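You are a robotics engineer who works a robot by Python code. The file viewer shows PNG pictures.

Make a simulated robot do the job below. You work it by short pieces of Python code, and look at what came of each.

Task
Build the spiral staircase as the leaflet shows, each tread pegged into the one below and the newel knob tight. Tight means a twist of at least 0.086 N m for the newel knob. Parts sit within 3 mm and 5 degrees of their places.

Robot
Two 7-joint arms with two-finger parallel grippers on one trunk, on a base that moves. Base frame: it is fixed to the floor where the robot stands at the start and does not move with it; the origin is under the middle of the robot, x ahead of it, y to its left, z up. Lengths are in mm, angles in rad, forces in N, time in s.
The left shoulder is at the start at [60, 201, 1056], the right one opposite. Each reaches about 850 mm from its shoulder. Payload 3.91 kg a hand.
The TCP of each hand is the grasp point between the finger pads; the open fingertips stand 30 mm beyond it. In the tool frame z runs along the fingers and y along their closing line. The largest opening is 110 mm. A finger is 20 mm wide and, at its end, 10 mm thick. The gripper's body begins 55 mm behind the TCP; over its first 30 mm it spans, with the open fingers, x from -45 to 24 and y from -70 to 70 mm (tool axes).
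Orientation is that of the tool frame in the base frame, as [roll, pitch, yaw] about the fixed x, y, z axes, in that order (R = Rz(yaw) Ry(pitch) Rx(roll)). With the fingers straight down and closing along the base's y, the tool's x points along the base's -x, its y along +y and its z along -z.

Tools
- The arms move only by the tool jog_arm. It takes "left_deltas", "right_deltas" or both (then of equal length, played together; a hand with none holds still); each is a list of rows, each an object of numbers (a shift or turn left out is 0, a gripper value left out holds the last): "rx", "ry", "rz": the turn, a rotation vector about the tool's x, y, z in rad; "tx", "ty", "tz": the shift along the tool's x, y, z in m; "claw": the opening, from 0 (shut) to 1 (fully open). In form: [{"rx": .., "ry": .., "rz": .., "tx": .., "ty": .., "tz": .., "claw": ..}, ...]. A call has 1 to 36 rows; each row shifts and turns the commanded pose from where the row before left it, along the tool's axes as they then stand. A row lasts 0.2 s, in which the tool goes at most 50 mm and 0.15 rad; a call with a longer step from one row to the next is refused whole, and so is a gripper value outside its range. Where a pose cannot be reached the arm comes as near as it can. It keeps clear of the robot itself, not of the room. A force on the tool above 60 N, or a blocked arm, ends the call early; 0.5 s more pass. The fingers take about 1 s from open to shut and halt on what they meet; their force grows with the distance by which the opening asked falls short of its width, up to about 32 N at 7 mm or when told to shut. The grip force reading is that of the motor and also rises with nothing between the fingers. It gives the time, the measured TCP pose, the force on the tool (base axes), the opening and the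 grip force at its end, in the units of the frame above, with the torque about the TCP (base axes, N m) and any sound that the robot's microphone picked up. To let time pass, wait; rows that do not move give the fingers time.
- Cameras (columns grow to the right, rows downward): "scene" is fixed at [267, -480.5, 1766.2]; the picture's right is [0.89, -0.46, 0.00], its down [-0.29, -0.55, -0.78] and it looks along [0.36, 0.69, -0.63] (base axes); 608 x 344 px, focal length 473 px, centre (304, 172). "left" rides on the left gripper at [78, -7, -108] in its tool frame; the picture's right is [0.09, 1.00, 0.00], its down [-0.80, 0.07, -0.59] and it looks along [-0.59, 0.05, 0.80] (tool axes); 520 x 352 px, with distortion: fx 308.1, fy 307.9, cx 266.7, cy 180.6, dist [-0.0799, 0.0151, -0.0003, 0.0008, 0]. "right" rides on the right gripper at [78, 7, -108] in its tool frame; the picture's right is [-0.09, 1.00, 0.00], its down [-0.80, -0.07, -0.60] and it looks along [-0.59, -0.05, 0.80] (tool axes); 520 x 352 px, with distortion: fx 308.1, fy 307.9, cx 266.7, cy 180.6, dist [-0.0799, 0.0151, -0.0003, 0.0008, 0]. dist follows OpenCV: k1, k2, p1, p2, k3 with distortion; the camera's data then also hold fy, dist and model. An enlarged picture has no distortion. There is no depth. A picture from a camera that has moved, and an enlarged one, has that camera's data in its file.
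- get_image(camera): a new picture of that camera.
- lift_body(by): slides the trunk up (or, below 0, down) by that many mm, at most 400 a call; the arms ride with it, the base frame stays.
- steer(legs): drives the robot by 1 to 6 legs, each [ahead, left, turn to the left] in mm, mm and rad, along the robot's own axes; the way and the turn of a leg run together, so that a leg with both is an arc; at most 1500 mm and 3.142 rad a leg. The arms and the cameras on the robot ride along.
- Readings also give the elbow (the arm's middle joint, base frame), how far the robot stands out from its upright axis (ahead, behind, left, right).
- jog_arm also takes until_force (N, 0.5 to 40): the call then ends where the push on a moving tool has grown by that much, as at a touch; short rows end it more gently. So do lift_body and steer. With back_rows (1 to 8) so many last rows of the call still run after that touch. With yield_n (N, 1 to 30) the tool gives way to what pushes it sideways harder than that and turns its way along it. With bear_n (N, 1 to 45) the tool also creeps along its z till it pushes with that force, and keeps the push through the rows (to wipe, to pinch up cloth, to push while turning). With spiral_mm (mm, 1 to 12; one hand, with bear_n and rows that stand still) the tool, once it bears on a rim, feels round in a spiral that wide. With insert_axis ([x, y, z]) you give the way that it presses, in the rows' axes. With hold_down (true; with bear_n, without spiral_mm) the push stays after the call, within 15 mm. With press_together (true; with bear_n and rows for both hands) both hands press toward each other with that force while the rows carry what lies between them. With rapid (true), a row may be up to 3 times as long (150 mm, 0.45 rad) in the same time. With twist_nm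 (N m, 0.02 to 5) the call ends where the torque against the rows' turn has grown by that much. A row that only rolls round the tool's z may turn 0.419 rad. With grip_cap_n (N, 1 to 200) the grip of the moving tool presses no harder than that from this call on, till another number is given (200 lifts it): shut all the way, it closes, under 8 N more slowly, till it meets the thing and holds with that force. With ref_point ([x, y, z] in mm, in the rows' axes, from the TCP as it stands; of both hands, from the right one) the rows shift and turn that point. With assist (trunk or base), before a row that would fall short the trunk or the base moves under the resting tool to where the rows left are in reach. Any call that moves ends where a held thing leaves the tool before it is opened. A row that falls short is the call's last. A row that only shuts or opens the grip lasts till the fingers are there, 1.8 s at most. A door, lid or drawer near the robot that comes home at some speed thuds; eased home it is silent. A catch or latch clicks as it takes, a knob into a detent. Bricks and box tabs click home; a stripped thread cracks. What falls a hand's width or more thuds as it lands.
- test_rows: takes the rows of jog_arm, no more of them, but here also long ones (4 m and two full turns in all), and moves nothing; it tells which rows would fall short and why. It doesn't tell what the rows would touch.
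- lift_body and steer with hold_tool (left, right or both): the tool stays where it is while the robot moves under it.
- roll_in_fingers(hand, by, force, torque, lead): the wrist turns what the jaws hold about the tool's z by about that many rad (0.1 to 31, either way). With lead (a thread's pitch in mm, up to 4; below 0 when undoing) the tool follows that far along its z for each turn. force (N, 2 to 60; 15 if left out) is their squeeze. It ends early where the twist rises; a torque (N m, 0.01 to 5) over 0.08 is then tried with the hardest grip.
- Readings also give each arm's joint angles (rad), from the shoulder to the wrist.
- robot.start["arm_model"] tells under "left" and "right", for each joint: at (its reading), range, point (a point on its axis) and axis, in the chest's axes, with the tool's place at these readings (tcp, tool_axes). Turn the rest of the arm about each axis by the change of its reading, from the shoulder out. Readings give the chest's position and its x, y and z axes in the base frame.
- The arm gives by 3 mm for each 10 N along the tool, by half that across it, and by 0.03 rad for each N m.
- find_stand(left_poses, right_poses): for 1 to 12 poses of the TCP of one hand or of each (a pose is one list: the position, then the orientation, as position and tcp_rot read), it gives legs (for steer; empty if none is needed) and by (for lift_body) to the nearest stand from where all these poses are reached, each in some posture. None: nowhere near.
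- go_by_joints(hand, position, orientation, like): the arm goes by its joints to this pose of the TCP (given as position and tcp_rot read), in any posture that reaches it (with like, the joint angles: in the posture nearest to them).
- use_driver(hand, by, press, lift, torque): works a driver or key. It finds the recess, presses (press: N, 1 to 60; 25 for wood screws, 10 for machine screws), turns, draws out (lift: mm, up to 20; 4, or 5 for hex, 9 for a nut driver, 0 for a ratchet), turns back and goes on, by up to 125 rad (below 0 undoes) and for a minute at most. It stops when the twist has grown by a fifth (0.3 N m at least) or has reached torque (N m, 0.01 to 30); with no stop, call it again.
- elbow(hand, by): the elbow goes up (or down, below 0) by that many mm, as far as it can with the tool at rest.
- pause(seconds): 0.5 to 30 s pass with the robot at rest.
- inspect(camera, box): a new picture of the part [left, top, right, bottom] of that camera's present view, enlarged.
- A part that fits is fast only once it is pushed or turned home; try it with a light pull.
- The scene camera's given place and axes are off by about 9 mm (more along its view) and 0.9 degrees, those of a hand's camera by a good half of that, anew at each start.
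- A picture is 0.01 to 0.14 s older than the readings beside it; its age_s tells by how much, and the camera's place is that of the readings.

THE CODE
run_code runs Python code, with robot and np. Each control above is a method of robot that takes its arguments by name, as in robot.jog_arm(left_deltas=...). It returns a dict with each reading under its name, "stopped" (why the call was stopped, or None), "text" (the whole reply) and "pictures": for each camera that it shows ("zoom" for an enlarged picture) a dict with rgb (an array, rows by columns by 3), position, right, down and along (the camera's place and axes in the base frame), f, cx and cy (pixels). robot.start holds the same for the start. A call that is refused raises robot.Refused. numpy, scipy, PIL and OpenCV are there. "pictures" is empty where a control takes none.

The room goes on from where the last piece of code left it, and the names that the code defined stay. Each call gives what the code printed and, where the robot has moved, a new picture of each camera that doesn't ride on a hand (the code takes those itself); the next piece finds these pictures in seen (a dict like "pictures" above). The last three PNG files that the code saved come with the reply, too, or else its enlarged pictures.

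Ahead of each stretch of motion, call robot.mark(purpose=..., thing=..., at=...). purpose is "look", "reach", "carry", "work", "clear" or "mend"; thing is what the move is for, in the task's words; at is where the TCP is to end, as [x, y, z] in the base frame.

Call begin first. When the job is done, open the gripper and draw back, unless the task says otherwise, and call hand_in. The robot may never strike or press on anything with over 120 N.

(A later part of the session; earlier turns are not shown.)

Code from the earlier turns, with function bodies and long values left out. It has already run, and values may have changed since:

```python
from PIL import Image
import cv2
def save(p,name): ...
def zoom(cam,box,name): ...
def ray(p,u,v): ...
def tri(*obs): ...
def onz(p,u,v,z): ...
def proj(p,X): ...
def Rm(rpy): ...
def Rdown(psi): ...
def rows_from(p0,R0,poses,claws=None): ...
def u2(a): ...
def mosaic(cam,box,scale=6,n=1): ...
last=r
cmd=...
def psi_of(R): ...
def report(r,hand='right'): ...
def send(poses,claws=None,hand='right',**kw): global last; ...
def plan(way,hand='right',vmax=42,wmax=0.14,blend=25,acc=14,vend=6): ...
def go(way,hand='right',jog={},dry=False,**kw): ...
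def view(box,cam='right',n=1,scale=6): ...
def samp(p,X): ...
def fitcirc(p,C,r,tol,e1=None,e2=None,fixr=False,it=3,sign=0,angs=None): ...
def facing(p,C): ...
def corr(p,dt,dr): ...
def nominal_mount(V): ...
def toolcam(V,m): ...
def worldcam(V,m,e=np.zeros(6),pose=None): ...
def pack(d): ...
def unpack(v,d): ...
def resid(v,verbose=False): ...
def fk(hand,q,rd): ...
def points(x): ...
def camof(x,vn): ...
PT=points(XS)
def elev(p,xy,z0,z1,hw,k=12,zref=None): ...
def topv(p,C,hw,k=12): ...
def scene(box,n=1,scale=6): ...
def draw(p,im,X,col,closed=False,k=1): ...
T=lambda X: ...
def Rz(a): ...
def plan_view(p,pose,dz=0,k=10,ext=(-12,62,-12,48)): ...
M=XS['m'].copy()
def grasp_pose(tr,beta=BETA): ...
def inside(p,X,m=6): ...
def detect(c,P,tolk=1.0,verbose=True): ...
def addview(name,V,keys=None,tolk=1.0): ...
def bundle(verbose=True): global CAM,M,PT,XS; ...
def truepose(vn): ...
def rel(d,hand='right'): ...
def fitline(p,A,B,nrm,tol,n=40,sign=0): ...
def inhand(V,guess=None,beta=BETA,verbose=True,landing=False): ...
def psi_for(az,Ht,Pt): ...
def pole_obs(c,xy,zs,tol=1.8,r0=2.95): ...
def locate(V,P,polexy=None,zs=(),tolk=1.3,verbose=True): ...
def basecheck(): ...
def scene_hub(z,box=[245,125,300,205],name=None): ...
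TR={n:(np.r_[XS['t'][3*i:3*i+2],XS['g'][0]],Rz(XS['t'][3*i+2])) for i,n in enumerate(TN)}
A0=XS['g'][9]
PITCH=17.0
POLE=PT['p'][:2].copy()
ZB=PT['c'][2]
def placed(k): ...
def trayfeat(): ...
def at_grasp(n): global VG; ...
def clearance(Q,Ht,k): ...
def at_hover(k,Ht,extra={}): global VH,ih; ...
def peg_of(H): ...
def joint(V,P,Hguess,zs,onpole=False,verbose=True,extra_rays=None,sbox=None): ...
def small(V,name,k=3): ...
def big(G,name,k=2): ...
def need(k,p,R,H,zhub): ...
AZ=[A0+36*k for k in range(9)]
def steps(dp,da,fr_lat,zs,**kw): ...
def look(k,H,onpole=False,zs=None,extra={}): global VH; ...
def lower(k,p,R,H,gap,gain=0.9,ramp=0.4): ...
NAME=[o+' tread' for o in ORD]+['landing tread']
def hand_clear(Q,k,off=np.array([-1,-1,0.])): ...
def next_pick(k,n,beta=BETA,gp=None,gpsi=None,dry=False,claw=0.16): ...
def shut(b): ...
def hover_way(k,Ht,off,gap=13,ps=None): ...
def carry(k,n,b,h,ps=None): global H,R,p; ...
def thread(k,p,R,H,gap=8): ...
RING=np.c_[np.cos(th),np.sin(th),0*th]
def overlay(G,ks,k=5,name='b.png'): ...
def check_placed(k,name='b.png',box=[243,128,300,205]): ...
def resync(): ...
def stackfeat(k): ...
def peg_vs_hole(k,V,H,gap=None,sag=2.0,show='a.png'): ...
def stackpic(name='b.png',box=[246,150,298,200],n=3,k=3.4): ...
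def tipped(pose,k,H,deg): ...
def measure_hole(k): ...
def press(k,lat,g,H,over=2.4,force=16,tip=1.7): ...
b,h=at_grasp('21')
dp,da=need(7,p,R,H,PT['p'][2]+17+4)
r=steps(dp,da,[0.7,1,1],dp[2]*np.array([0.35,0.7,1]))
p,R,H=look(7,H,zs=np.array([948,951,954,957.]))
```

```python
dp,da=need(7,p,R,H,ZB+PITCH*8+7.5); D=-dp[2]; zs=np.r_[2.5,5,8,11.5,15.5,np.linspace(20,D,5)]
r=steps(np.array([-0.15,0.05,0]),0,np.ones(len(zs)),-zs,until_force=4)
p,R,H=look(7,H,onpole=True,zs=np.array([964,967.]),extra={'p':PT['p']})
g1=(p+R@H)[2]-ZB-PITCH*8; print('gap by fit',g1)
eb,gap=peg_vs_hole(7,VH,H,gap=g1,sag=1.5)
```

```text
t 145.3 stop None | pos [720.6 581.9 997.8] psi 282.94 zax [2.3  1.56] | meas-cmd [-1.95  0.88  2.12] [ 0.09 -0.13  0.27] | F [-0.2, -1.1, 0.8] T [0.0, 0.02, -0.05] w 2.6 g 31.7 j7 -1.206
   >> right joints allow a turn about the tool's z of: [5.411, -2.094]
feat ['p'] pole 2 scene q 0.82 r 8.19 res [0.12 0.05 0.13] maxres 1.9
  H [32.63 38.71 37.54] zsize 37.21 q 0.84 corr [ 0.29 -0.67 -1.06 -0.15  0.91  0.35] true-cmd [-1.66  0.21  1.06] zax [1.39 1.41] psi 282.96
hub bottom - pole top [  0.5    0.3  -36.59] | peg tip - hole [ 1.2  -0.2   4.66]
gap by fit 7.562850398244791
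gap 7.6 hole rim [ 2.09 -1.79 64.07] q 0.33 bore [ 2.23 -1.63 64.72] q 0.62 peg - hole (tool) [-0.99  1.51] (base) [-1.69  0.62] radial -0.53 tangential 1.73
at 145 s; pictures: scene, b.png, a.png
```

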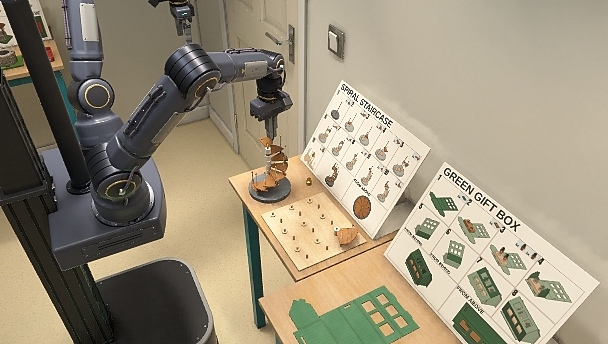

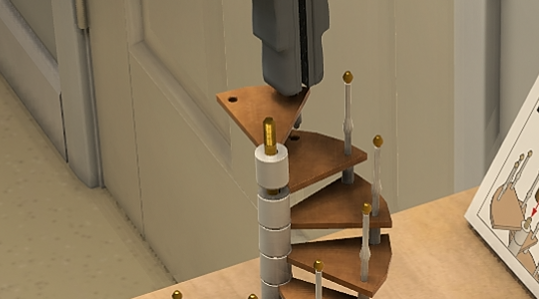

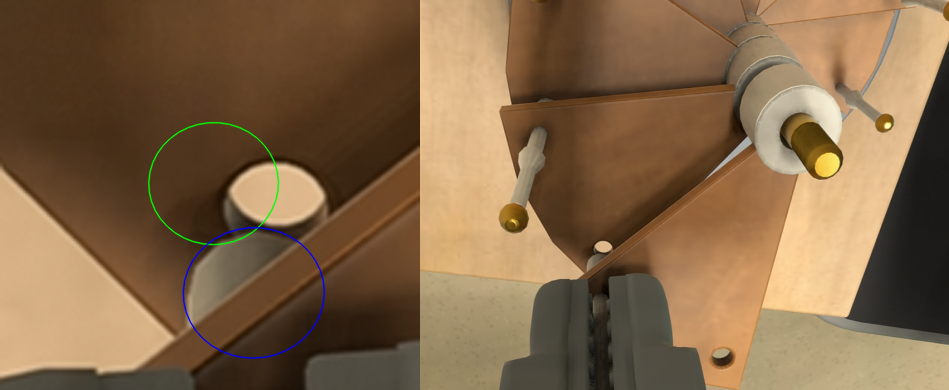

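```python
def peg_vs_hole(k,V,H,gap,sag=1.5,show='a.png'):
    """the bright or grey opening of the hole is found first, then the bore's near edge"""
    tc=toolcam(V,M); p,R=V['tcp']; Pg=peg_of(H) if k<8 else PEG8; X=Pg+[0,0,17+gap+0.47+sag]; best=None
    angs=np.arange(-75,76,5); D=np.c_[np.cos(np.radians(angs)),np.sin(np.radians(angs)),0*angs]
    gx=np.arange(-3,3.01,0.1); Cs=X+[0,0,0.65]+np.array([(a,b_,0) for a in gx for b_ in gx])
    Ii=samp(tc,Cs[:,None,:]+1.95*D[None]); Io=samp(tc,Cs[:,None,:]+2.45*D[None]); sc_=np.linalg.norm(Ii-Io,axis=2).mean(1); C=Cs[sc_.argmax()]
    e=Pg[:2]-C[:2]; eb=(R@np.r_[e,0])[:2]
    print('gap %.1f'%gap,'bore',C,'score %.0f'%sc_.max(),'peg - hole (tool)',e,'(base)',eb,'radial %.2f tangential %.2f'%(eb@u2(AZ[k]),eb@u2(AZ[k]+90)))
    im=V['rgb']; u,v=proj(tc,C)[0].astype(int); cr=cv2.resize(im[v-60:v+70,u-70:u+70],None,fx=3,fy=3,interpolation=cv2.INTER_CUBIC); t2=dict(tc,cx=tc['cx']-(u-70),cy=tc['cy']-(v-60))
    draw(t2,cr,C+2.2*RING,(0,255,0),True,3); draw(t2,cr,Pg+[0,0,17]+3*RING,(0,0,255),True,3)
    o=cv2.resize(im[100:800,350:1300],(529,390),interpolation=cv2.INTER_AREA); Image.fromarray(np.hstack([cr,o])).save(show)
    return eb,gap
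peg_vs_hole(7,VH,H,g1,show='c.png')
r=steps(np.array([-0.6,0.15,0]),0,[0.8,1],[-1.6,-3.0],until_force=4)
p,R,H=look(7,H,onpole=True,zs=np.array([960,963,966.]),extra={'p':PT['p']})
g1=(p+R@H)[2]-ZB-PITCH*8; eb,gap=peg_vs_hole(7,VH,H,g1)
```

```text
gap 7.6 bore [ 0.38  0.9  64.72] score 263 peg - hole (tool) [ 0.8 -1.1] (base) [ 1.25 -0.53] radial 0.33 tangential -1.32
t 146.0 stop None | pos [721.  581.1 994.1] psi 282.82 zax [-1.77  0.62] | meas-cmd [-0.95 -0.07  1.42] [0.04 0.1  0.16] | F [-1.0, -0.5, -0.4] T [0.02, 0.04, -0.03] w 2.6 g 32.3 j7 -1.204
   >> right joints allow a turn about the tool's z of: [5.411, -2.094]
feat ['p'] pole 3 scene q 0.83 r 8.21 res [ 0.2  -0.01  0.09] maxres 2.1
  H [32.61 38.74 37.32] zsize 37.14 q 0.85 corr [ 0.25 -0.09 -0.25 -0.03  1.3   0.15] true-cmd [-0.7  -0.16  1.17] zax [-3.07  0.59] psi 282.83
hub bottom - pole top [  0.48   0.11 -39.1 ] | peg tip - hole [ 1.3  -0.49  1.98]
gap 5.1 bore [ 0.2   1.   61.99] score 274 peg - hole (tool) [ 1.  -1.2] (base) [ 1.39 -0.71] radial 0.27 tangential -1.54
at 146 s; pictures: scene, c.png, b.png, a.png
```

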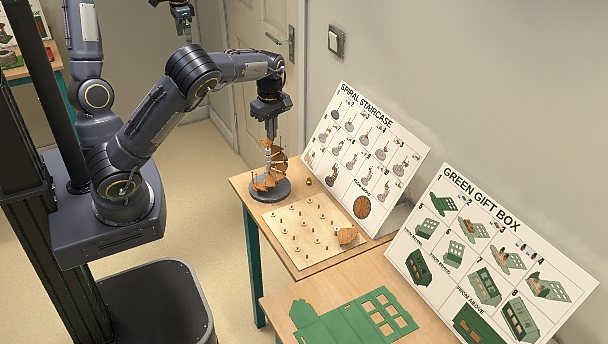

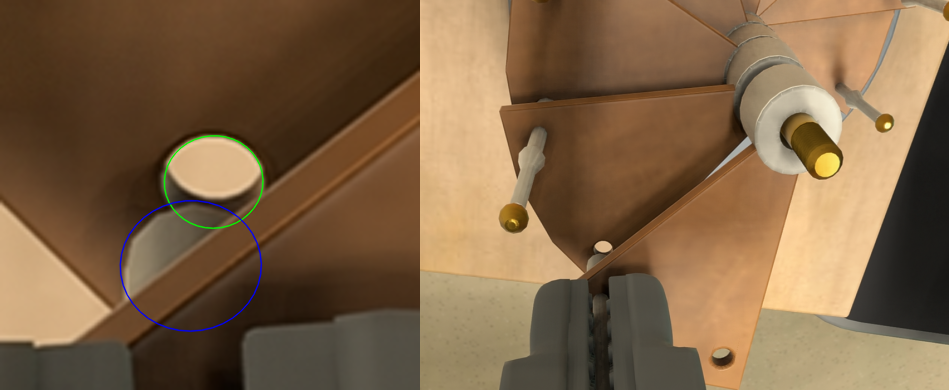

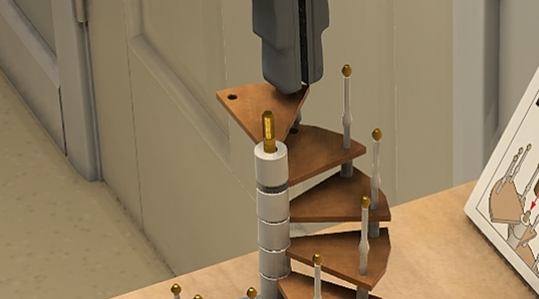

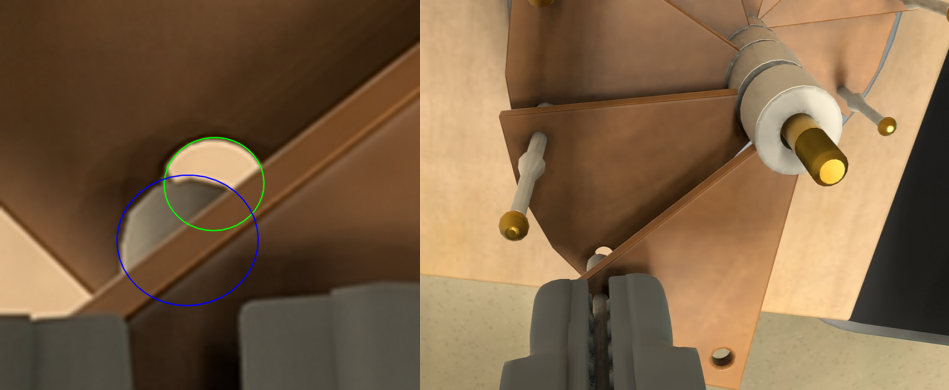

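```python
def press(k,lat,g,H,over=2.8,force=16,tip=1.7):
    robot.mark(purpose='work',thing=NAME[k],at=(np.array(last['right_position'])+np.r_[lat,-g]).tolist())
    zs=-np.r_[0.4,np.linspace(g/4,g,4),g+over/2,g+over,g+over,g+over]; fr=[1]*9; tp=np.array([0,0,0,0,0.15,0.55,1,1,1])*tip
    c0,R0=cmd['right']
    r=send([tipped((c0+np.r_[np.array(lat)*f,z],R0),k,H,t) for f,z,t in zip(fr,zs,tp)],until_force=force)
    print('hub top by TCP reading, over its place: %.2f'%((np.array(r['right_position'])+Rm(r['right_tcp_rot'])@H)[2]-ZB-PITCH*(k+1)))
    V=view([170,0,440,235],scale=5); Image.fromarray(V['rgb'][100:900,250:1200]).resize((594,500)).save('a.png')
    C,rr,q=fitcirc(toolcam(V,M),H,7.96,2.5,sign=-1,it=5); print('hub in tool',C,'was',H,'r %.2f'%rr)
    return r,V
r,V=press(7,np.array([-1.0,0.45]),g1,H); G=stackpic(box=[252,132,297,172],k=3.6)
```

```text
t 148.0 stop None | pos [721.6 582.2 988.3] psi 282.71 zax [-18.61 -24.69] | meas-cmd [-0.16 -0.49  4.99] [-0.06  0.04  0.03] | F [-0.2, 0.2, 5.7] T [-0.13, 0.13, 0.0] w 2.6 g 32.1 j7 -1.187
   >> right joints allow a turn about the tool's z of: [5.411, -2.094]
hub top by TCP reading, over its place: 1.02
hub in tool [33.32 38.24 37.32] was [32.61 38.74 37.32] r 8.00
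at 148 s; pictures: scene, a.png, b.png
```

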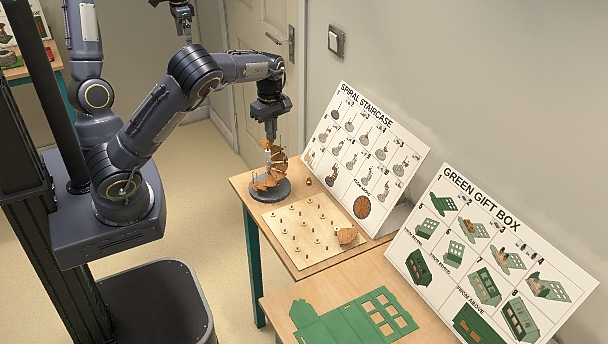

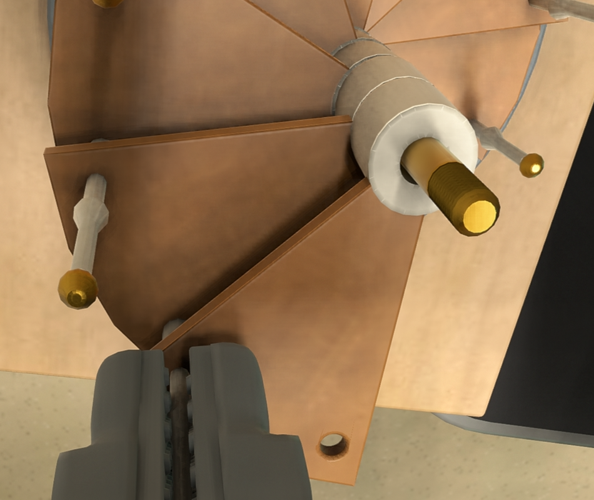

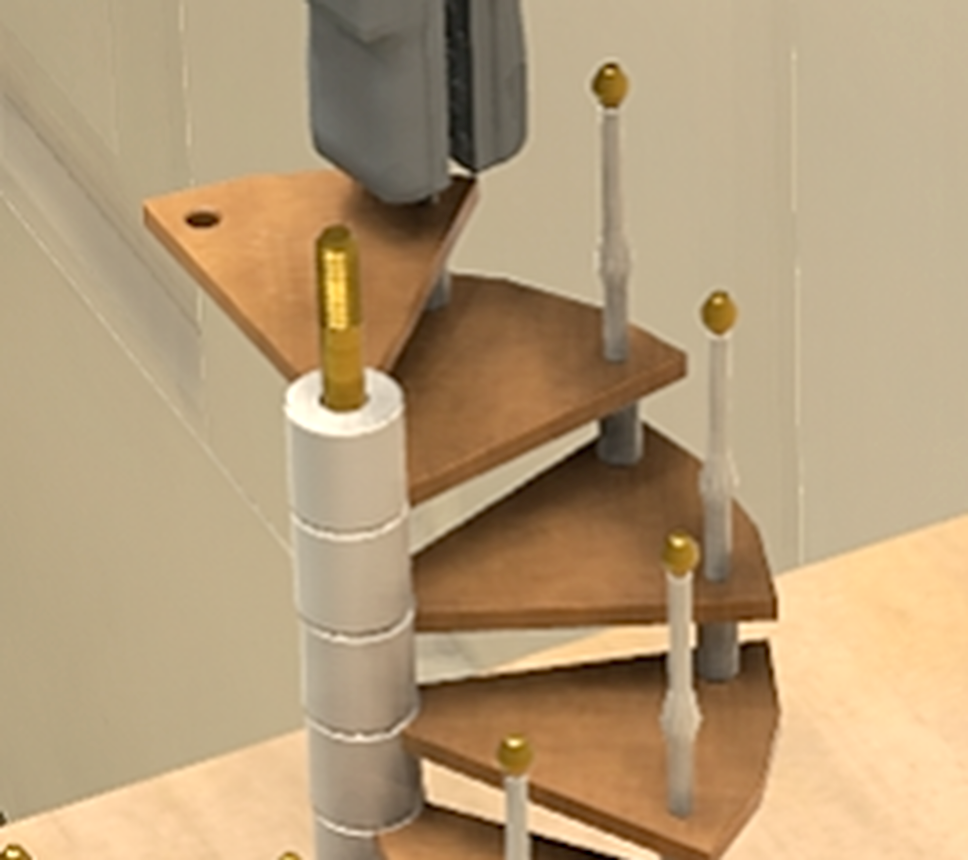

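```python
GX=-3.0; gp,gpsi=grasp_pose(TR['22'],70); print(gp,gpsi)
OFFT=np.array([-1.7,-1.2,1.3])
next_pick(7,'22',gp=gp,gpsi=gpsi,dry=True,claw=0.15)
ps8=(A0+36*8+180+70)%360
print(robot.test_rows(right_deltas=rows_from(*cmd['right'],[(gp+[0,0,150],Rdown(210)),(gp,Rdown(gpsi)),(gp+[0,0,170],Rdown(200)),(np.r_[720,480,1070],Rdown(280)),(np.r_[POLE+50*u2(89),1050],Rdown(ps8)),(np.r_[POLE+50*u2(89),1000],Rdown(ps8))]))['text'])
```

```text
[757.06 230.55 863.63] 143.17527434884323
clear (np.float64(23.0), 'obs', 8, 'box', 0, array([ 724.68,  554.92, 1047.97,  271.63])) 24
[[ 721.76  582.69  993.01  282.67    0.02]
 [ 721.76  582.69 1016.59  282.67    0.08]
 [ 722.58  574.91 1047.94  279.57    0.15]
 [ 724.68  554.92 1047.97  271.63    0.15]
 [ 726.79  534.93 1047.56  263.69    0.15]
 [ 728.9   514.95 1047.14  255.74    0.15]
 [ 731.01  494.96 1046.73  247.8     0.15]
 [ 733.11  474.97 1046.31  239.85    0.15]
 [ 735.22  454.99 1045.9   231.91    0.15]
 [ 737.33  435.   1045.48  223.96    0.15]
 [ 739.44  415.01 1045.07  216.02    0.15]
 [ 741.54  395.02 1043.16  208.07    0.15]
 [ 743.65  375.04 1035.36  200.13    0.15]
 [ 745.76  355.05 1023.23  192.18    0.15]
 [ 747.86  335.06 1010.93  184.24    0.15]
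 [ 749.97  315.08  998.62  176.3     0.15]
 [ 752.08  295.09  986.32  168.35    0.15]
 [ 754.19  275.1   974.01  160.41    0.15]
 [ 756.29  255.12  961.71  152.46    0.15]
 [ 758.34  235.69  940.36  144.74    0.15]
 [ 758.76  231.75  904.52  143.18    0.15]
 [ 758.76  231.75  879.36  143.18    0.15]
 [ 758.76  231.75  865.3   143.18    0.15]
 [ 758.76  231.75  862.33  143.18    0.15]]
every row is in reach
at 148 s; pictures: scene
```

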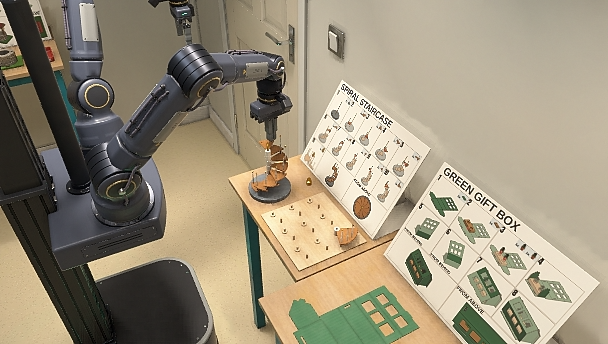

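```python
r=next_pick(7,'22',gp=gp,gpsi=gpsi,claw=0.15); b,h=at_grasp('22'); G=stackpic(box=[246,125,298,200],k=1.8)
```

```text
clear (np.float64(23.0), 'obs', 8, 'box', 0, array([ 724.68,  554.92, 1047.97,  271.63])) 24
t 149.2 stop None | pos [721.9 582.1 987.9] psi 282.71 zax [-15.91 -23.06] | meas-cmd [ 0.14 -0.59  4.59] [ 0.03 -0.11  0.03] | F [1.1, 0.5, -0.2] T [0.0, -0.02, 0.02] w 14.7 g 0.0 j7 -1.189
   >> right joints allow a turn about the tool's z of: [5.236, -2.094]
t 154.3 stop None | pos [757.1 229.5 862.3] psi 143.24 zax [-1.86  5.87] | meas-cmd [-1.66 -2.25 -0.03] [0.34 0.11 0.06] | F [0.4, -1.0, -0.5] T [0.01, 0.03, 0.02] w 16.6 g 0.0 j7 0.227
   >> right joints allow a turn about the tool's z of: [3.142, -3.491]
h22 r8.01 q0.99 d0.01; b22 r2.59 q0.83 d0.05
  pole []
  corr [ 0.38 -0.62 -0.61 -1.44  0.76  0.29] maxres 0.8 sd [0.2  0.11 0.33] 
  true [757.48 228.88 861.69] true-cmd [-1.27 -2.87 -0.64] zax [-2.62  4.43] psi 143.26
ball in tool [-1.61  1.09 -9.4 ] seen [-1.61  1.05 -9.39] q 0.83 hub in tool [15.21 48.02 35.73]
at 154 s; pictures: scene, a.png, b.png
```

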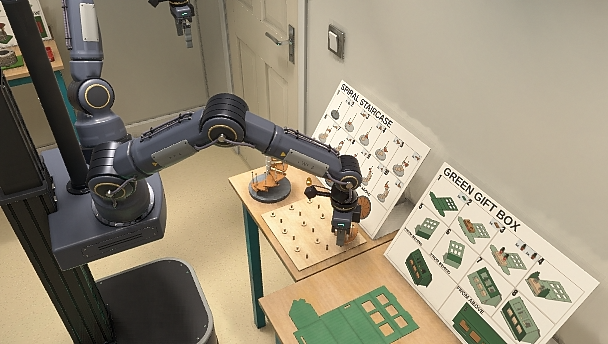

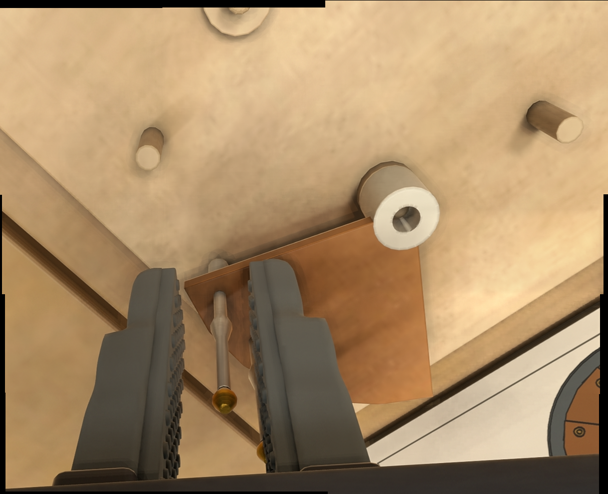

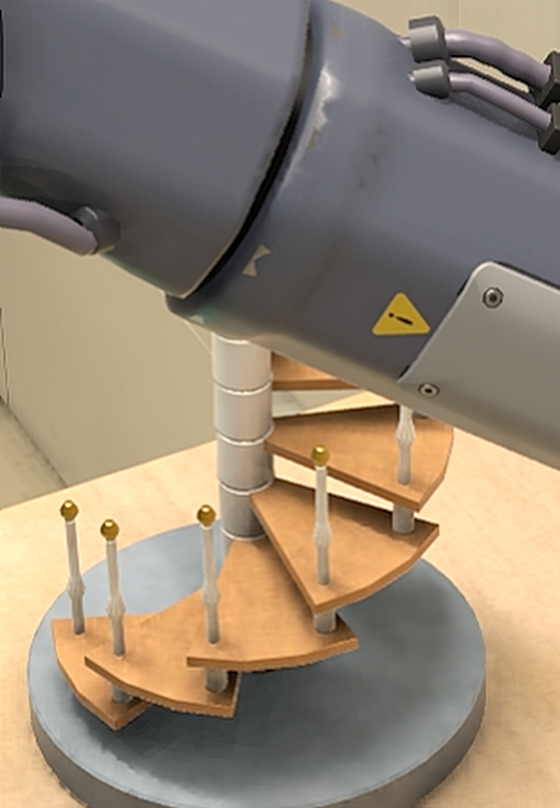

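```python
GX=-1.7; PEG8=np.array([-1.7,-0.2,h[2]]); AZ[8]=A0+36*8
Hexp=h-[0,b[1]+0.2,0]; ps8=psi_for(AZ[8],Hexp,PEG8)%360; print(ps8)
OFFH=np.array([-2.3,-0.2,1.2])
carry(8,'22',b,h,ps=ps8); measure_hole(8); small(VH,'a.png',2); G=stackpic(box=[240,115,298,200],k=1.8)
```

```text
339.3681331248416
t 155.3 stop None | pos [758.2 230.5 862.6] psi 143.24 zax [ 3.36 -0.52] | meas-cmd [-0.91 -1.73  0.27] [-0.03 -0.19  0.06] | F [0.1, -0.6, 0.2] T [-0.03, -0.03, 0.03] w 2.7 g 32.2 j7 0.232
   >> right joints allow a turn about the tool's z of: [3.142, -3.491]
hub in tool [15.69 46.77 35.73] r 7.99 q 1.00
tread clear (np.float64(13.9), 0, array([ 694.16,  590.03, 1043.22,  339.37])) hand clear (np.float64(20.0), 'obs', 8, 'box', 1, array([ 694.16,  590.03, 1043.22,  339.37]))
t 162.1 stop None | pos [ 692.9  589.  1044.3] psi 339.37 zax [-1.19  5.36] | meas-cmd [-1.26 -1.03  1.08] [0.31 0.07 0.  ] | F [0.6, -0.9, -0.8] T [0.02, 0.0, 0.03] w 2.5 g 32.0 j7 -2.119
   >> right joints allow a turn about the tool's z of: [6.283, -1.047]
feat ['hS7'] pole 0 scene q 0.79 r 8.26 res [-0.04  0.02  0.  ] maxres 1.4
  H [15.37 46.97 35.82] zsize 35.57 q 0.98 corr [-1.3  -0.12 -0.22  0.16  0.85 -0.5 ] true-cmd [-2.56 -1.15  0.86] zax [-2.04  5.52] psi 339.34
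hub bottom - pole top [-0.76 -0.73 12.3 ] | peg tip - hole [-0.81 -0.55 36.82]
hole below: r 1.75 q 0.69 radius 49.81 az off -0.31
  with scene: r 2.15 q 1.00 off nominal [ 0.23 -0.12 -1.46] [0.27 0.27]
at 162 s; pictures: scene, a.png, b.png
```

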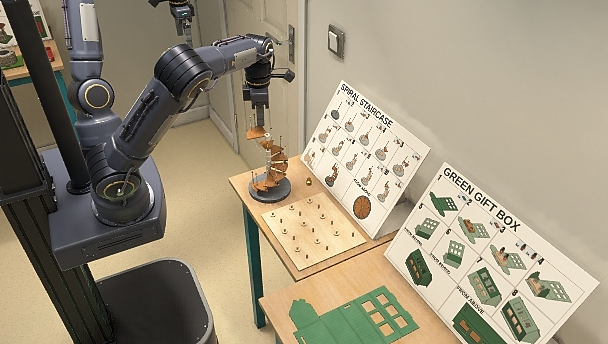

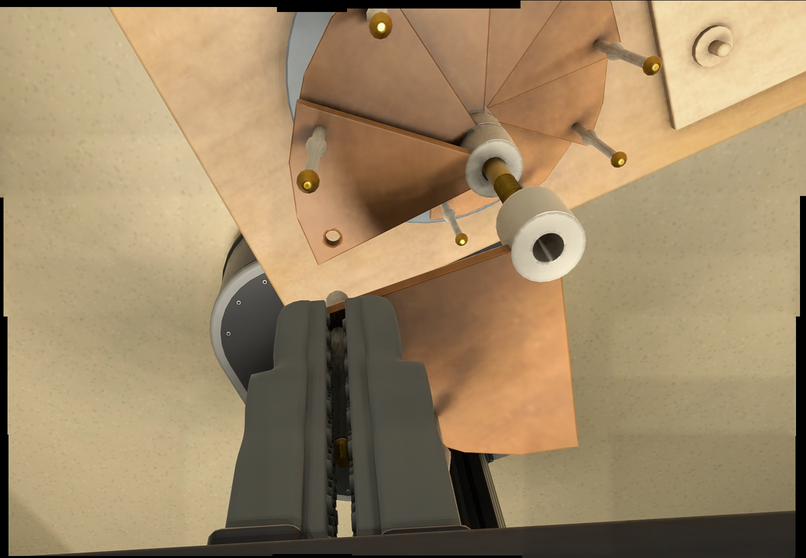

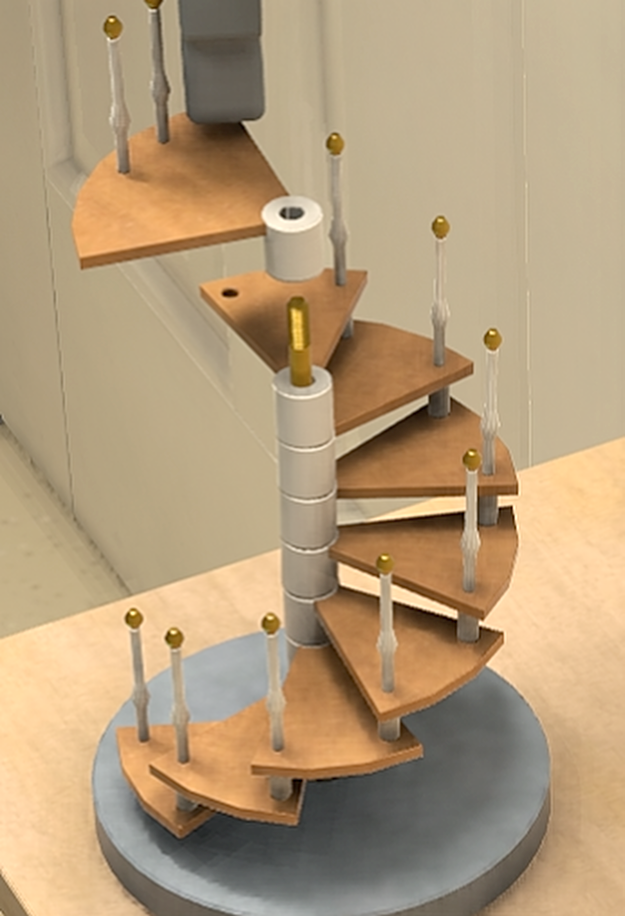

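```python
AZ[8]=A0+36*8-0.2
r=steps(np.array([0.55,0.5,0]),0,[1,1,1],[-3,-6.2,-8.8])
p,R,H=look(8,H,zs=np.array([958,961.]))
```

```text
t 163.1 stop None | pos [ 693.9  590.9 1035.1] psi 339.32 zax [-1.18  5.36] | meas-cmd [-0.81  0.37  0.68] [ 0.31  0.07 -0.05] | F [0.3, -0.2, -0.3] T [0.02, 0.0, 0.03] w 2.5 g 32.2 j7 -2.112
   >> right joints allow a turn about the tool's z of: [6.283, -1.047]
feat ['hS7'] pole 2 scene q 0.78 r 8.30 res [-0.05  0.01 -0.01] maxres 1.4
  H [15.35 46.97 35.79] zsize 35.44 q 1.00 corr [-1.29 -1.14 -0.03 -0.73  0.9  -0.49] true-cmd [-2.1  -0.77  0.64] zax [-2.08  4.63] psi 339.29
hub bottom - pole top [0.18 0.12 3.36] | peg tip - hole [ 0.02  0.29 27.8 ]
at 163 s; pictures: scene, a.png, b.png
```

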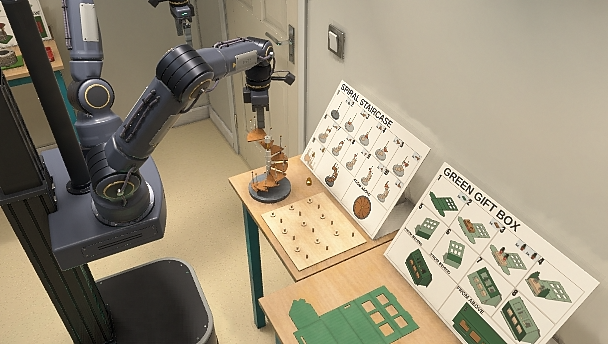

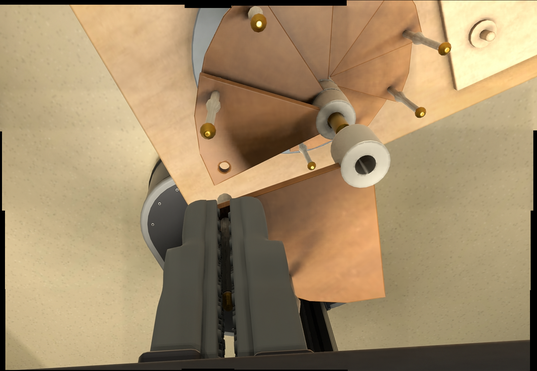

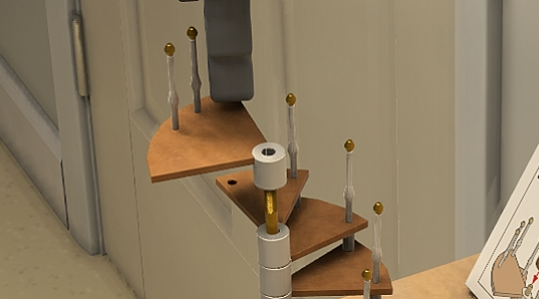

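```python
r=steps(np.zeros(3),0,np.ones(6),-np.array([2.5,5.5,9,13.5,18.5,23]),until_force=4)
p,R,H=look(8,H,onpole=True,zs=np.array([]),extra={'p':PT['p']})
g1=(p+R@H)[2]-ZB-PITCH*9; eb,gap=peg_vs_hole(8,VH,H,g1)
```

```text
t 164.3 stop stopped in row 4 (right hand): the force on the tool changed by as much as was asked; the commanded pose now lies on the row's line, as far along as the tool got | pos [ 694.7  590.5 1032.5] psi 339.32 zax [-1.18  5.36] | meas-cmd [-0.01 -0.03 21.08] [ 0.31  0.07 -0.05] | F [0.1, -0.2, -0.1] T [-0.02, 0.02, -0.03] w 2.5 g 32.6 j7 -2.11
   >> right joints allow a turn about the tool's z of: [6.283, -1.047]
   >> stopped in row 4 (right hand): the force on the tool changed by as much as was asked; the commanded pose now lies on the row's line, as far along as the tool got
feat ['hS7'] pole 0 scene q 0.78 r 8.33 res None maxres 2.2
  H [15.26 47.05 36.03] zsize 35.57 q 0.97 corr [-2.01 -0.76 -0.48 -0.44 -0.23 -0.6 ] true-cmd [-2.02 -0.79 20.59] zax [-0.95  4.92] psi 339.28
hub bottom - pole top [0.21 0.07 0.05] | peg tip - hole [ 0.17  0.28 24.75]
gap 27.2 bore [-2.    0.4  82.54] score 158 peg - hole (tool) [ 0.3 -0.6] (base) [0.49 0.46] radial 0.46 tangential -0.48
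at 164 s; pictures: scene, b.png, a.png
```

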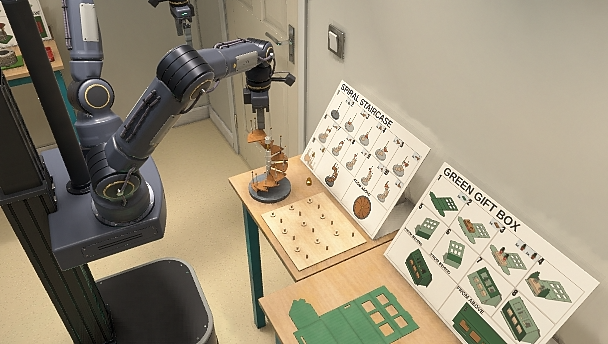

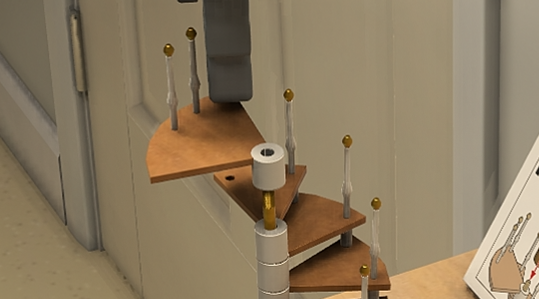

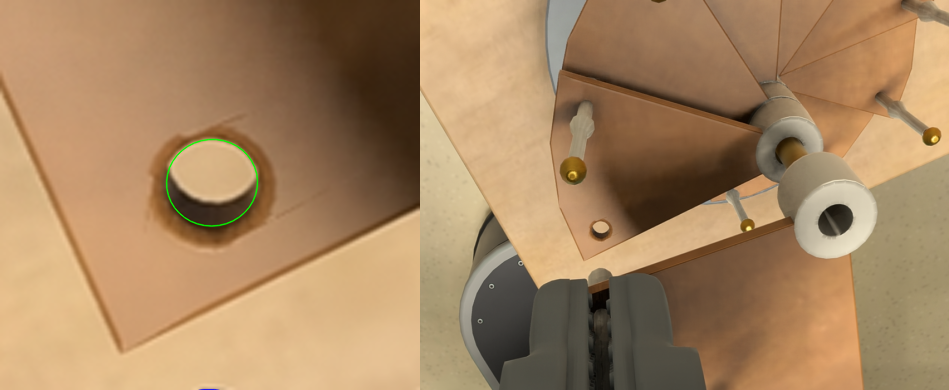

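```python
G=scene([258,128,280,160],n=6); im=cv2.resize(G['rgb'],None,fx=5,fy=5,interpolation=cv2.INTER_LANCZOS4)
Hw=p+R@H
draw(G,im,[np.r_[POLE,950],np.r_[POLE,1005]],(255,0,0),False,5); draw(G,im,np.r_[POLE,Hw[2]]+8*RING,(0,255,0),True,5); Image.fromarray(im).save('b.png')
print('pole in scene',[(z,round(a,2),round(w,2)) for z,_,a,w in pole_obs(G,POLE,[958,962,966,970])])
V=view([300,30,400,140],scale=6,n=2); c=worldcam(V,M,pose=(p,R)); im=cv2.resize(V['rgb'],None,fx=1.5,fy=1.5,interpolation=cv2.INTER_CUBIC)
draw(c,im,[np.r_[POLE,950],np.r_[POLE,1000]],(255,0,0),False,1.5)
for z,rr in ((951.5,8),(951.5,3),(965,3),(Hw[2]-17,8)): draw(c,im,np.r_[POLE,z]+rr*RING,(0,255,0),True,1.5)
Image.fromarray(im).save('a.png')
print('pole in hand view',[(z,round(a,2),round(w,2)) for z,_,a,w in pole_obs(c,POLE,[956,959,962,965])])
print('bore',fitcirc(toolcam(V,M),H,3.35,0.7,sign=1)); _=basecheck()
```

```text
pole in scene [(958, np.float64(0.06), 6.21), (962, np.float64(-0.06), 6.09), (966, np.float64(0.45), 5.61), (970, np.float64(-0.15), 5.79)]
pole in hand view [(956, np.float64(-0.2), 6.12), (959, np.float64(-0.0), 5.73), (962, np.float64(0.01), 5.76)]
bore (array([15.19, 47.08, 36.03]), np.float64(3.358214703968842), 0.9666666666666667)
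scene: socket [643.83 555.34] 0.325 rim [689.31 539.24] 0.775
at 164 s; pictures: b.png, a.png
```

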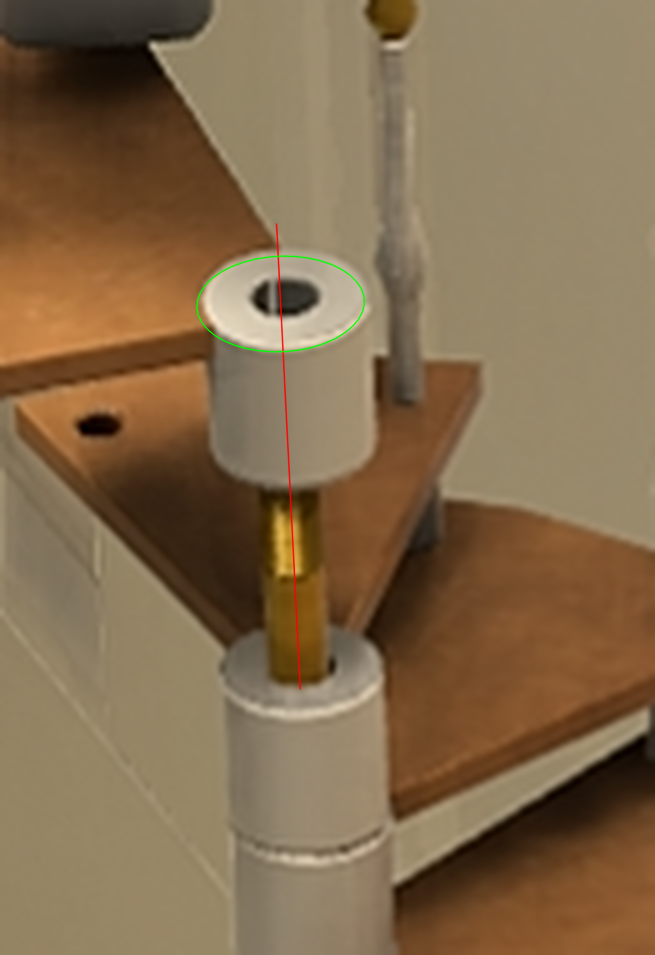

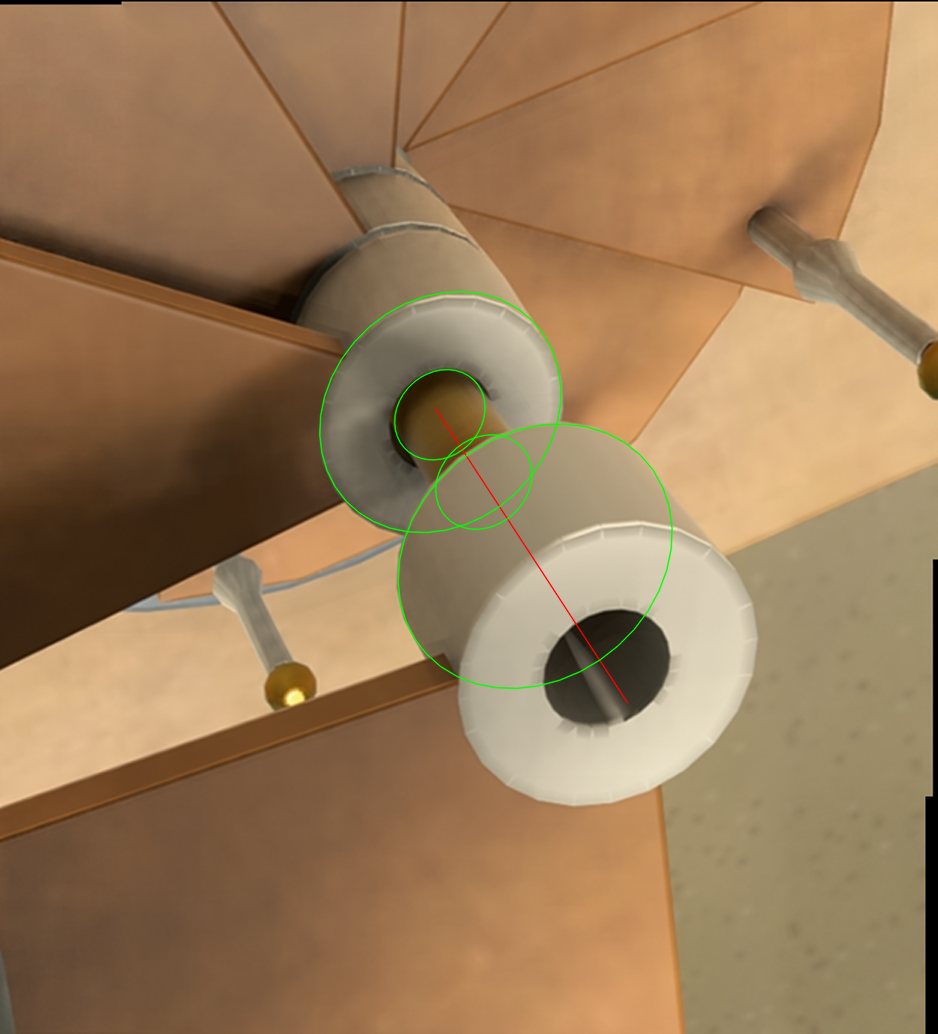

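```python
cmd['right'][0][2]=1031.2
def scene_lat(z,name='b.png'):
    G=scene([258,128,280,160],n=5); C,rr,q=fitcirc(G,np.r_[POLE,z],3.35,1.2,sign=1,it=4); o=G['position']; d=C-o
    t=((POLE-o[:2])@d[:2])/(d[:2]@d[:2]); X=o+t*d; print('scene bore: z %.2f lateral %s r %.2f q %.2f'%(X[2],X[:2]-POLE,rr,q)); big(G,name,3); return X
scene_lat(996)
robot.mark(purpose='mend',thing='landing tread',at=[692,590,1032])
r=steps(np.array([-0.7,0,0]),0,[1],[0.0])
X=scene_lat(996)
V=view([300,30,400,140],scale=6); p,R,H=look(8,H,zs=np.array([957,960,963.]))
```

```text
scene bore: z 996.44 lateral [ 0.44 -0.19] r 3.19 q 0.94
t 164.9 stop None | pos [ 693.5  589.  1032.3] psi 339.32 zax [-1.18  5.36] | meas-cmd [-0.51 -1.53  1.1 ] [ 0.31  0.07 -0.05] | F [-0.3, -0.2, -0.4] T [0.0, -0.01, -0.03] w 2.5 g 32.0 j7 -2.11
   >> right joints allow a turn about the tool's z of: [6.283, -1.047]
scene bore: z 995.33 lateral [ 0.04 -0.02] r 3.21 q 0.86
feat ['hS7'] pole 3 scene q 0.71 r 8.24 res [-0.05  0.03  0.  ] maxres 1.4
  H [15.26 47.04 36.02] zsize 35.46 q 0.98 corr [-1.22  0.07 -0.41  0.24  0.64 -0.49] true-cmd [-1.73 -1.46  0.69] zax [-1.82  5.6 ] psi 339.29
hub bottom - pole top [-0.24 -0.56 -0.09] | peg tip - hole [-0.29 -0.36 24.63]
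at 165 s; pictures: scene, a.png, b.png
```

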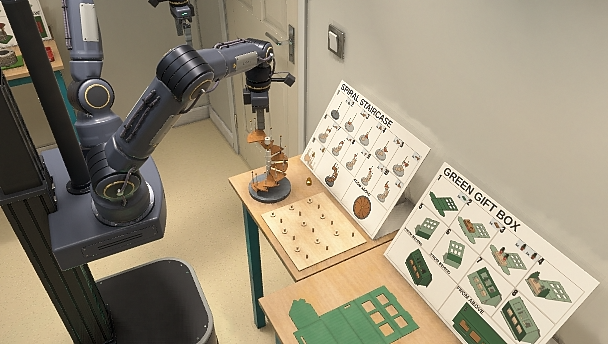

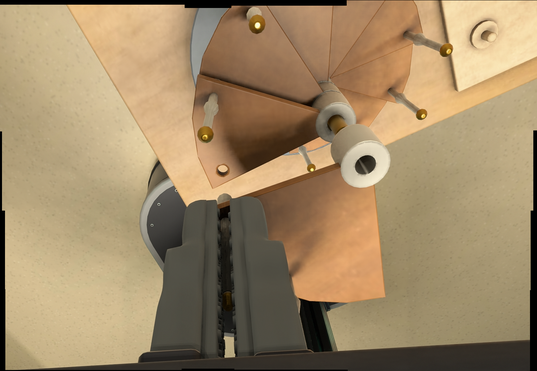

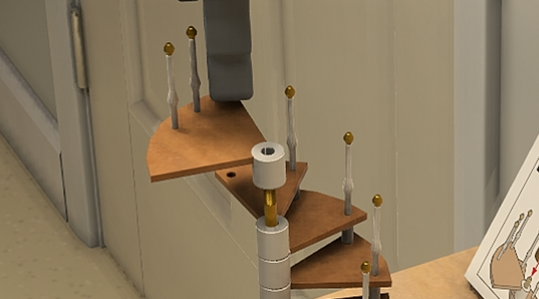

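```python
robot.mark(purpose='carry',thing='landing tread',at=[692,590,1005])
r=steps(np.array([0,0.1,0]),0,np.ones(8),-np.array([0.8,1.8,3,4.8,7.5,11,15.5,19.8]),until_force=7)
if r['stopped']: cmd['right'][0][2]=r['right_position'][2]-1.2
p,R,H=look(8,H,onpole=True,zs=np.array([]),extra={'p':PT['p']})
g1=(p+R@H)[2]-ZB-PITCH*9; eb,gap=peg_vs_hole(8,VH,H,g1)
```

```text
t 167.0 stop None | pos [ 692.8  590.3 1012.6] psi 339.32 zax [-1.18  5.36] | meas-cmd [-1.21 -0.33  1.2 ] [ 0.31  0.07 -0.05] | F [-0.1, 0.7, 0.1] T [0.0, 0.0, 0.0] w 2.5 g 32.3 j7 -2.096
   >> right joints allow a turn about the tool's z of: [6.283, -1.047]
feat [] pole 0 scene q 0.82 r 8.33 res None maxres 0.6
  H [15.27 47.03 35.93] zsize 35.66 q 0.90 corr [-0.33 -0.53 -0.   -0.2   0.13 -0.16] true-cmd [-1.54 -0.86  1.2 ] zax [-1.31  5.16] psi 339.31
hub bottom - pole top [  0.     0.13 -19.28] | peg tip - hole [-0.07  0.33  5.34]
gap 7.9 bore [-1.1  -0.6  63.22] score 287 peg - hole (tool) [-0.6  0.4] (base) [-0.7  -0.16] radial -0.17 tangential 0.70
at 167 s; pictures: scene, b.png, a.png
```

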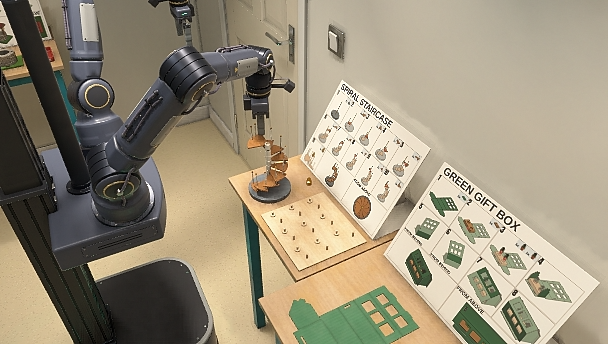

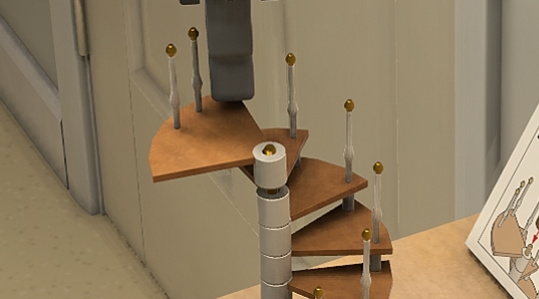

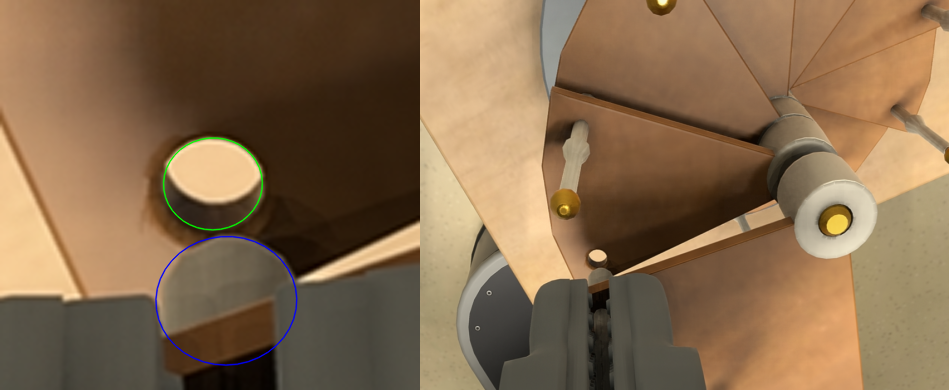

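```python
r,V=press(8,np.array([0.45,0.05]),7.6,H,over=3.0); G=stackpic(box=[243,125,293,170],k=3.2)
```

```text
t 168.9 stop None | pos [ 694.2  592.1 1002.4] psi 339.43 zax [ -1.74 -33.09] | meas-cmd [-0.29  0.12  3.09] [-0.2   0.07  0.05] | F [-0.5, 0.6, 9.4] T [-0.25, 0.03, 0.0] w 2.5 g 31.9 j7 -2.068
   >> right joints allow a turn about the tool's z of: [6.283, -1.047]
hub top by TCP reading, over its place: -0.41
hub in tool [14.14 47.6  35.93] was [15.27 47.03 35.93] r 8.03
at 169 s; pictures: scene, a.png, b.png
```

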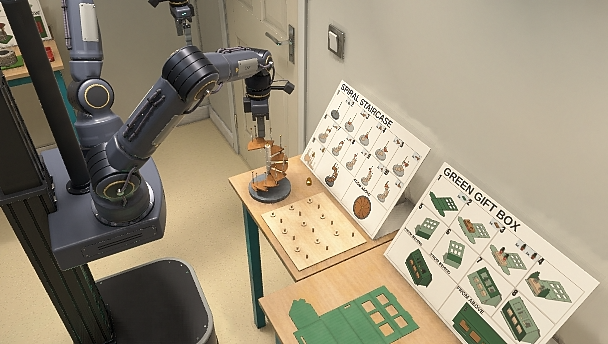

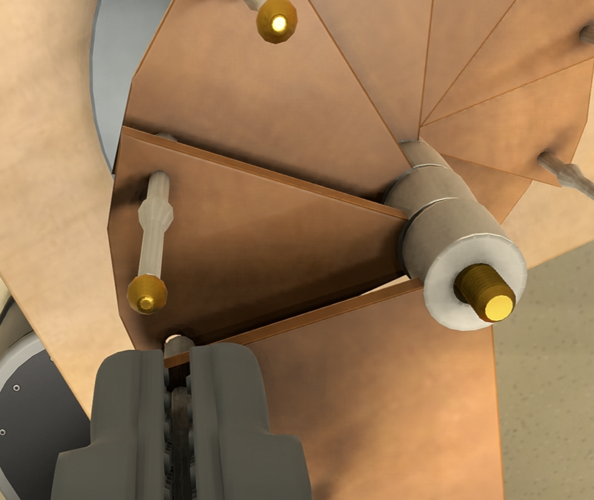

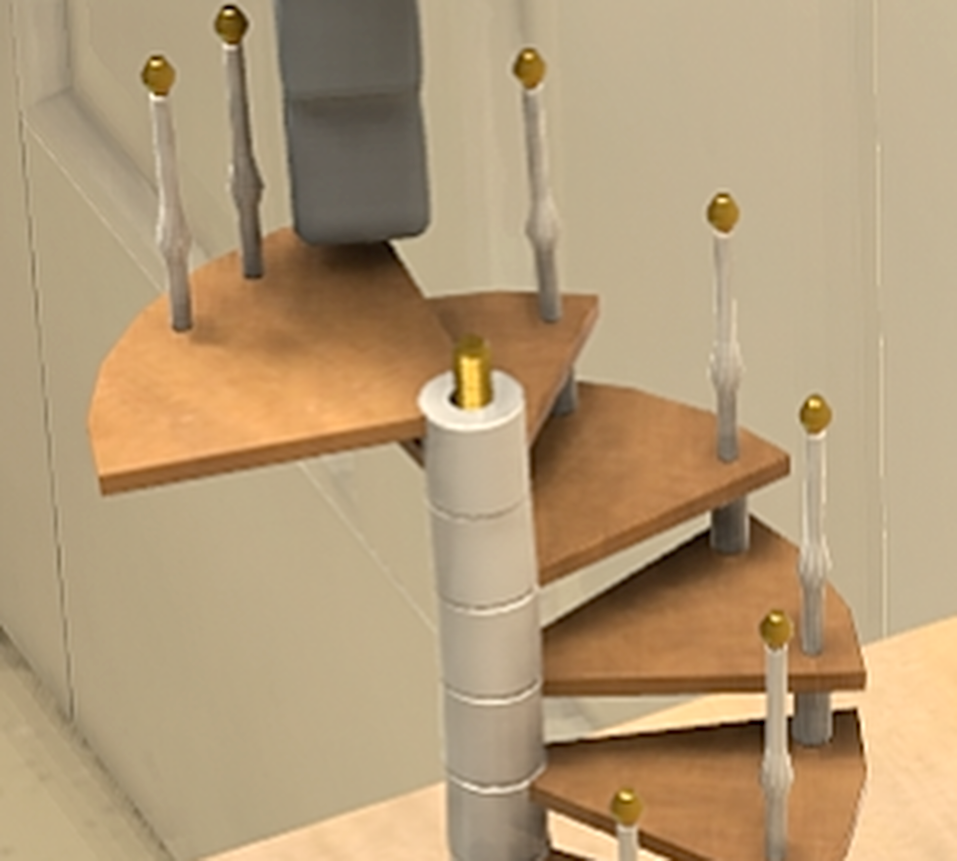

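```python
V=view([235,85,325,150],scale=6,n=3); tc=toolcam(V,M); im=cv2.resize(V['rgb'],None,fx=2,fy=2,interpolation=cv2.INTER_CUBIC); Image.fromarray(im).save('a.png')
X=PEG8+[0,0,17.5+0.65]; angs=np.arange(-60,61,5); D=np.c_[np.cos(np.radians(angs)),np.sin(np.radians(angs)),0*angs]
gx=np.arange(-3,3.01,0.1)
for dz in (0,1.5,3):
    Cs=X+[0,0,dz]+np.array([(a,b_,0) for a in gx for b_ in gx]); s_=(samp(tc,Cs[:,None,:]+2.0*D[None])-samp(tc,Cs[:,None,:]+2.4*D[None])).sum(2).mean(1); print(dz,Cs[s_.argmax()],s_.max())
print(PEG8)
```

```text
0 [-1.1  -0.5  53.88] 396.36157
1.5 [-1.8  -0.5  55.38] 398.185
3 [-2.5  -0.5  56.88] 396.98016
[-1.7  -0.2  35.73]
at 169 s; pictures: a.png
```

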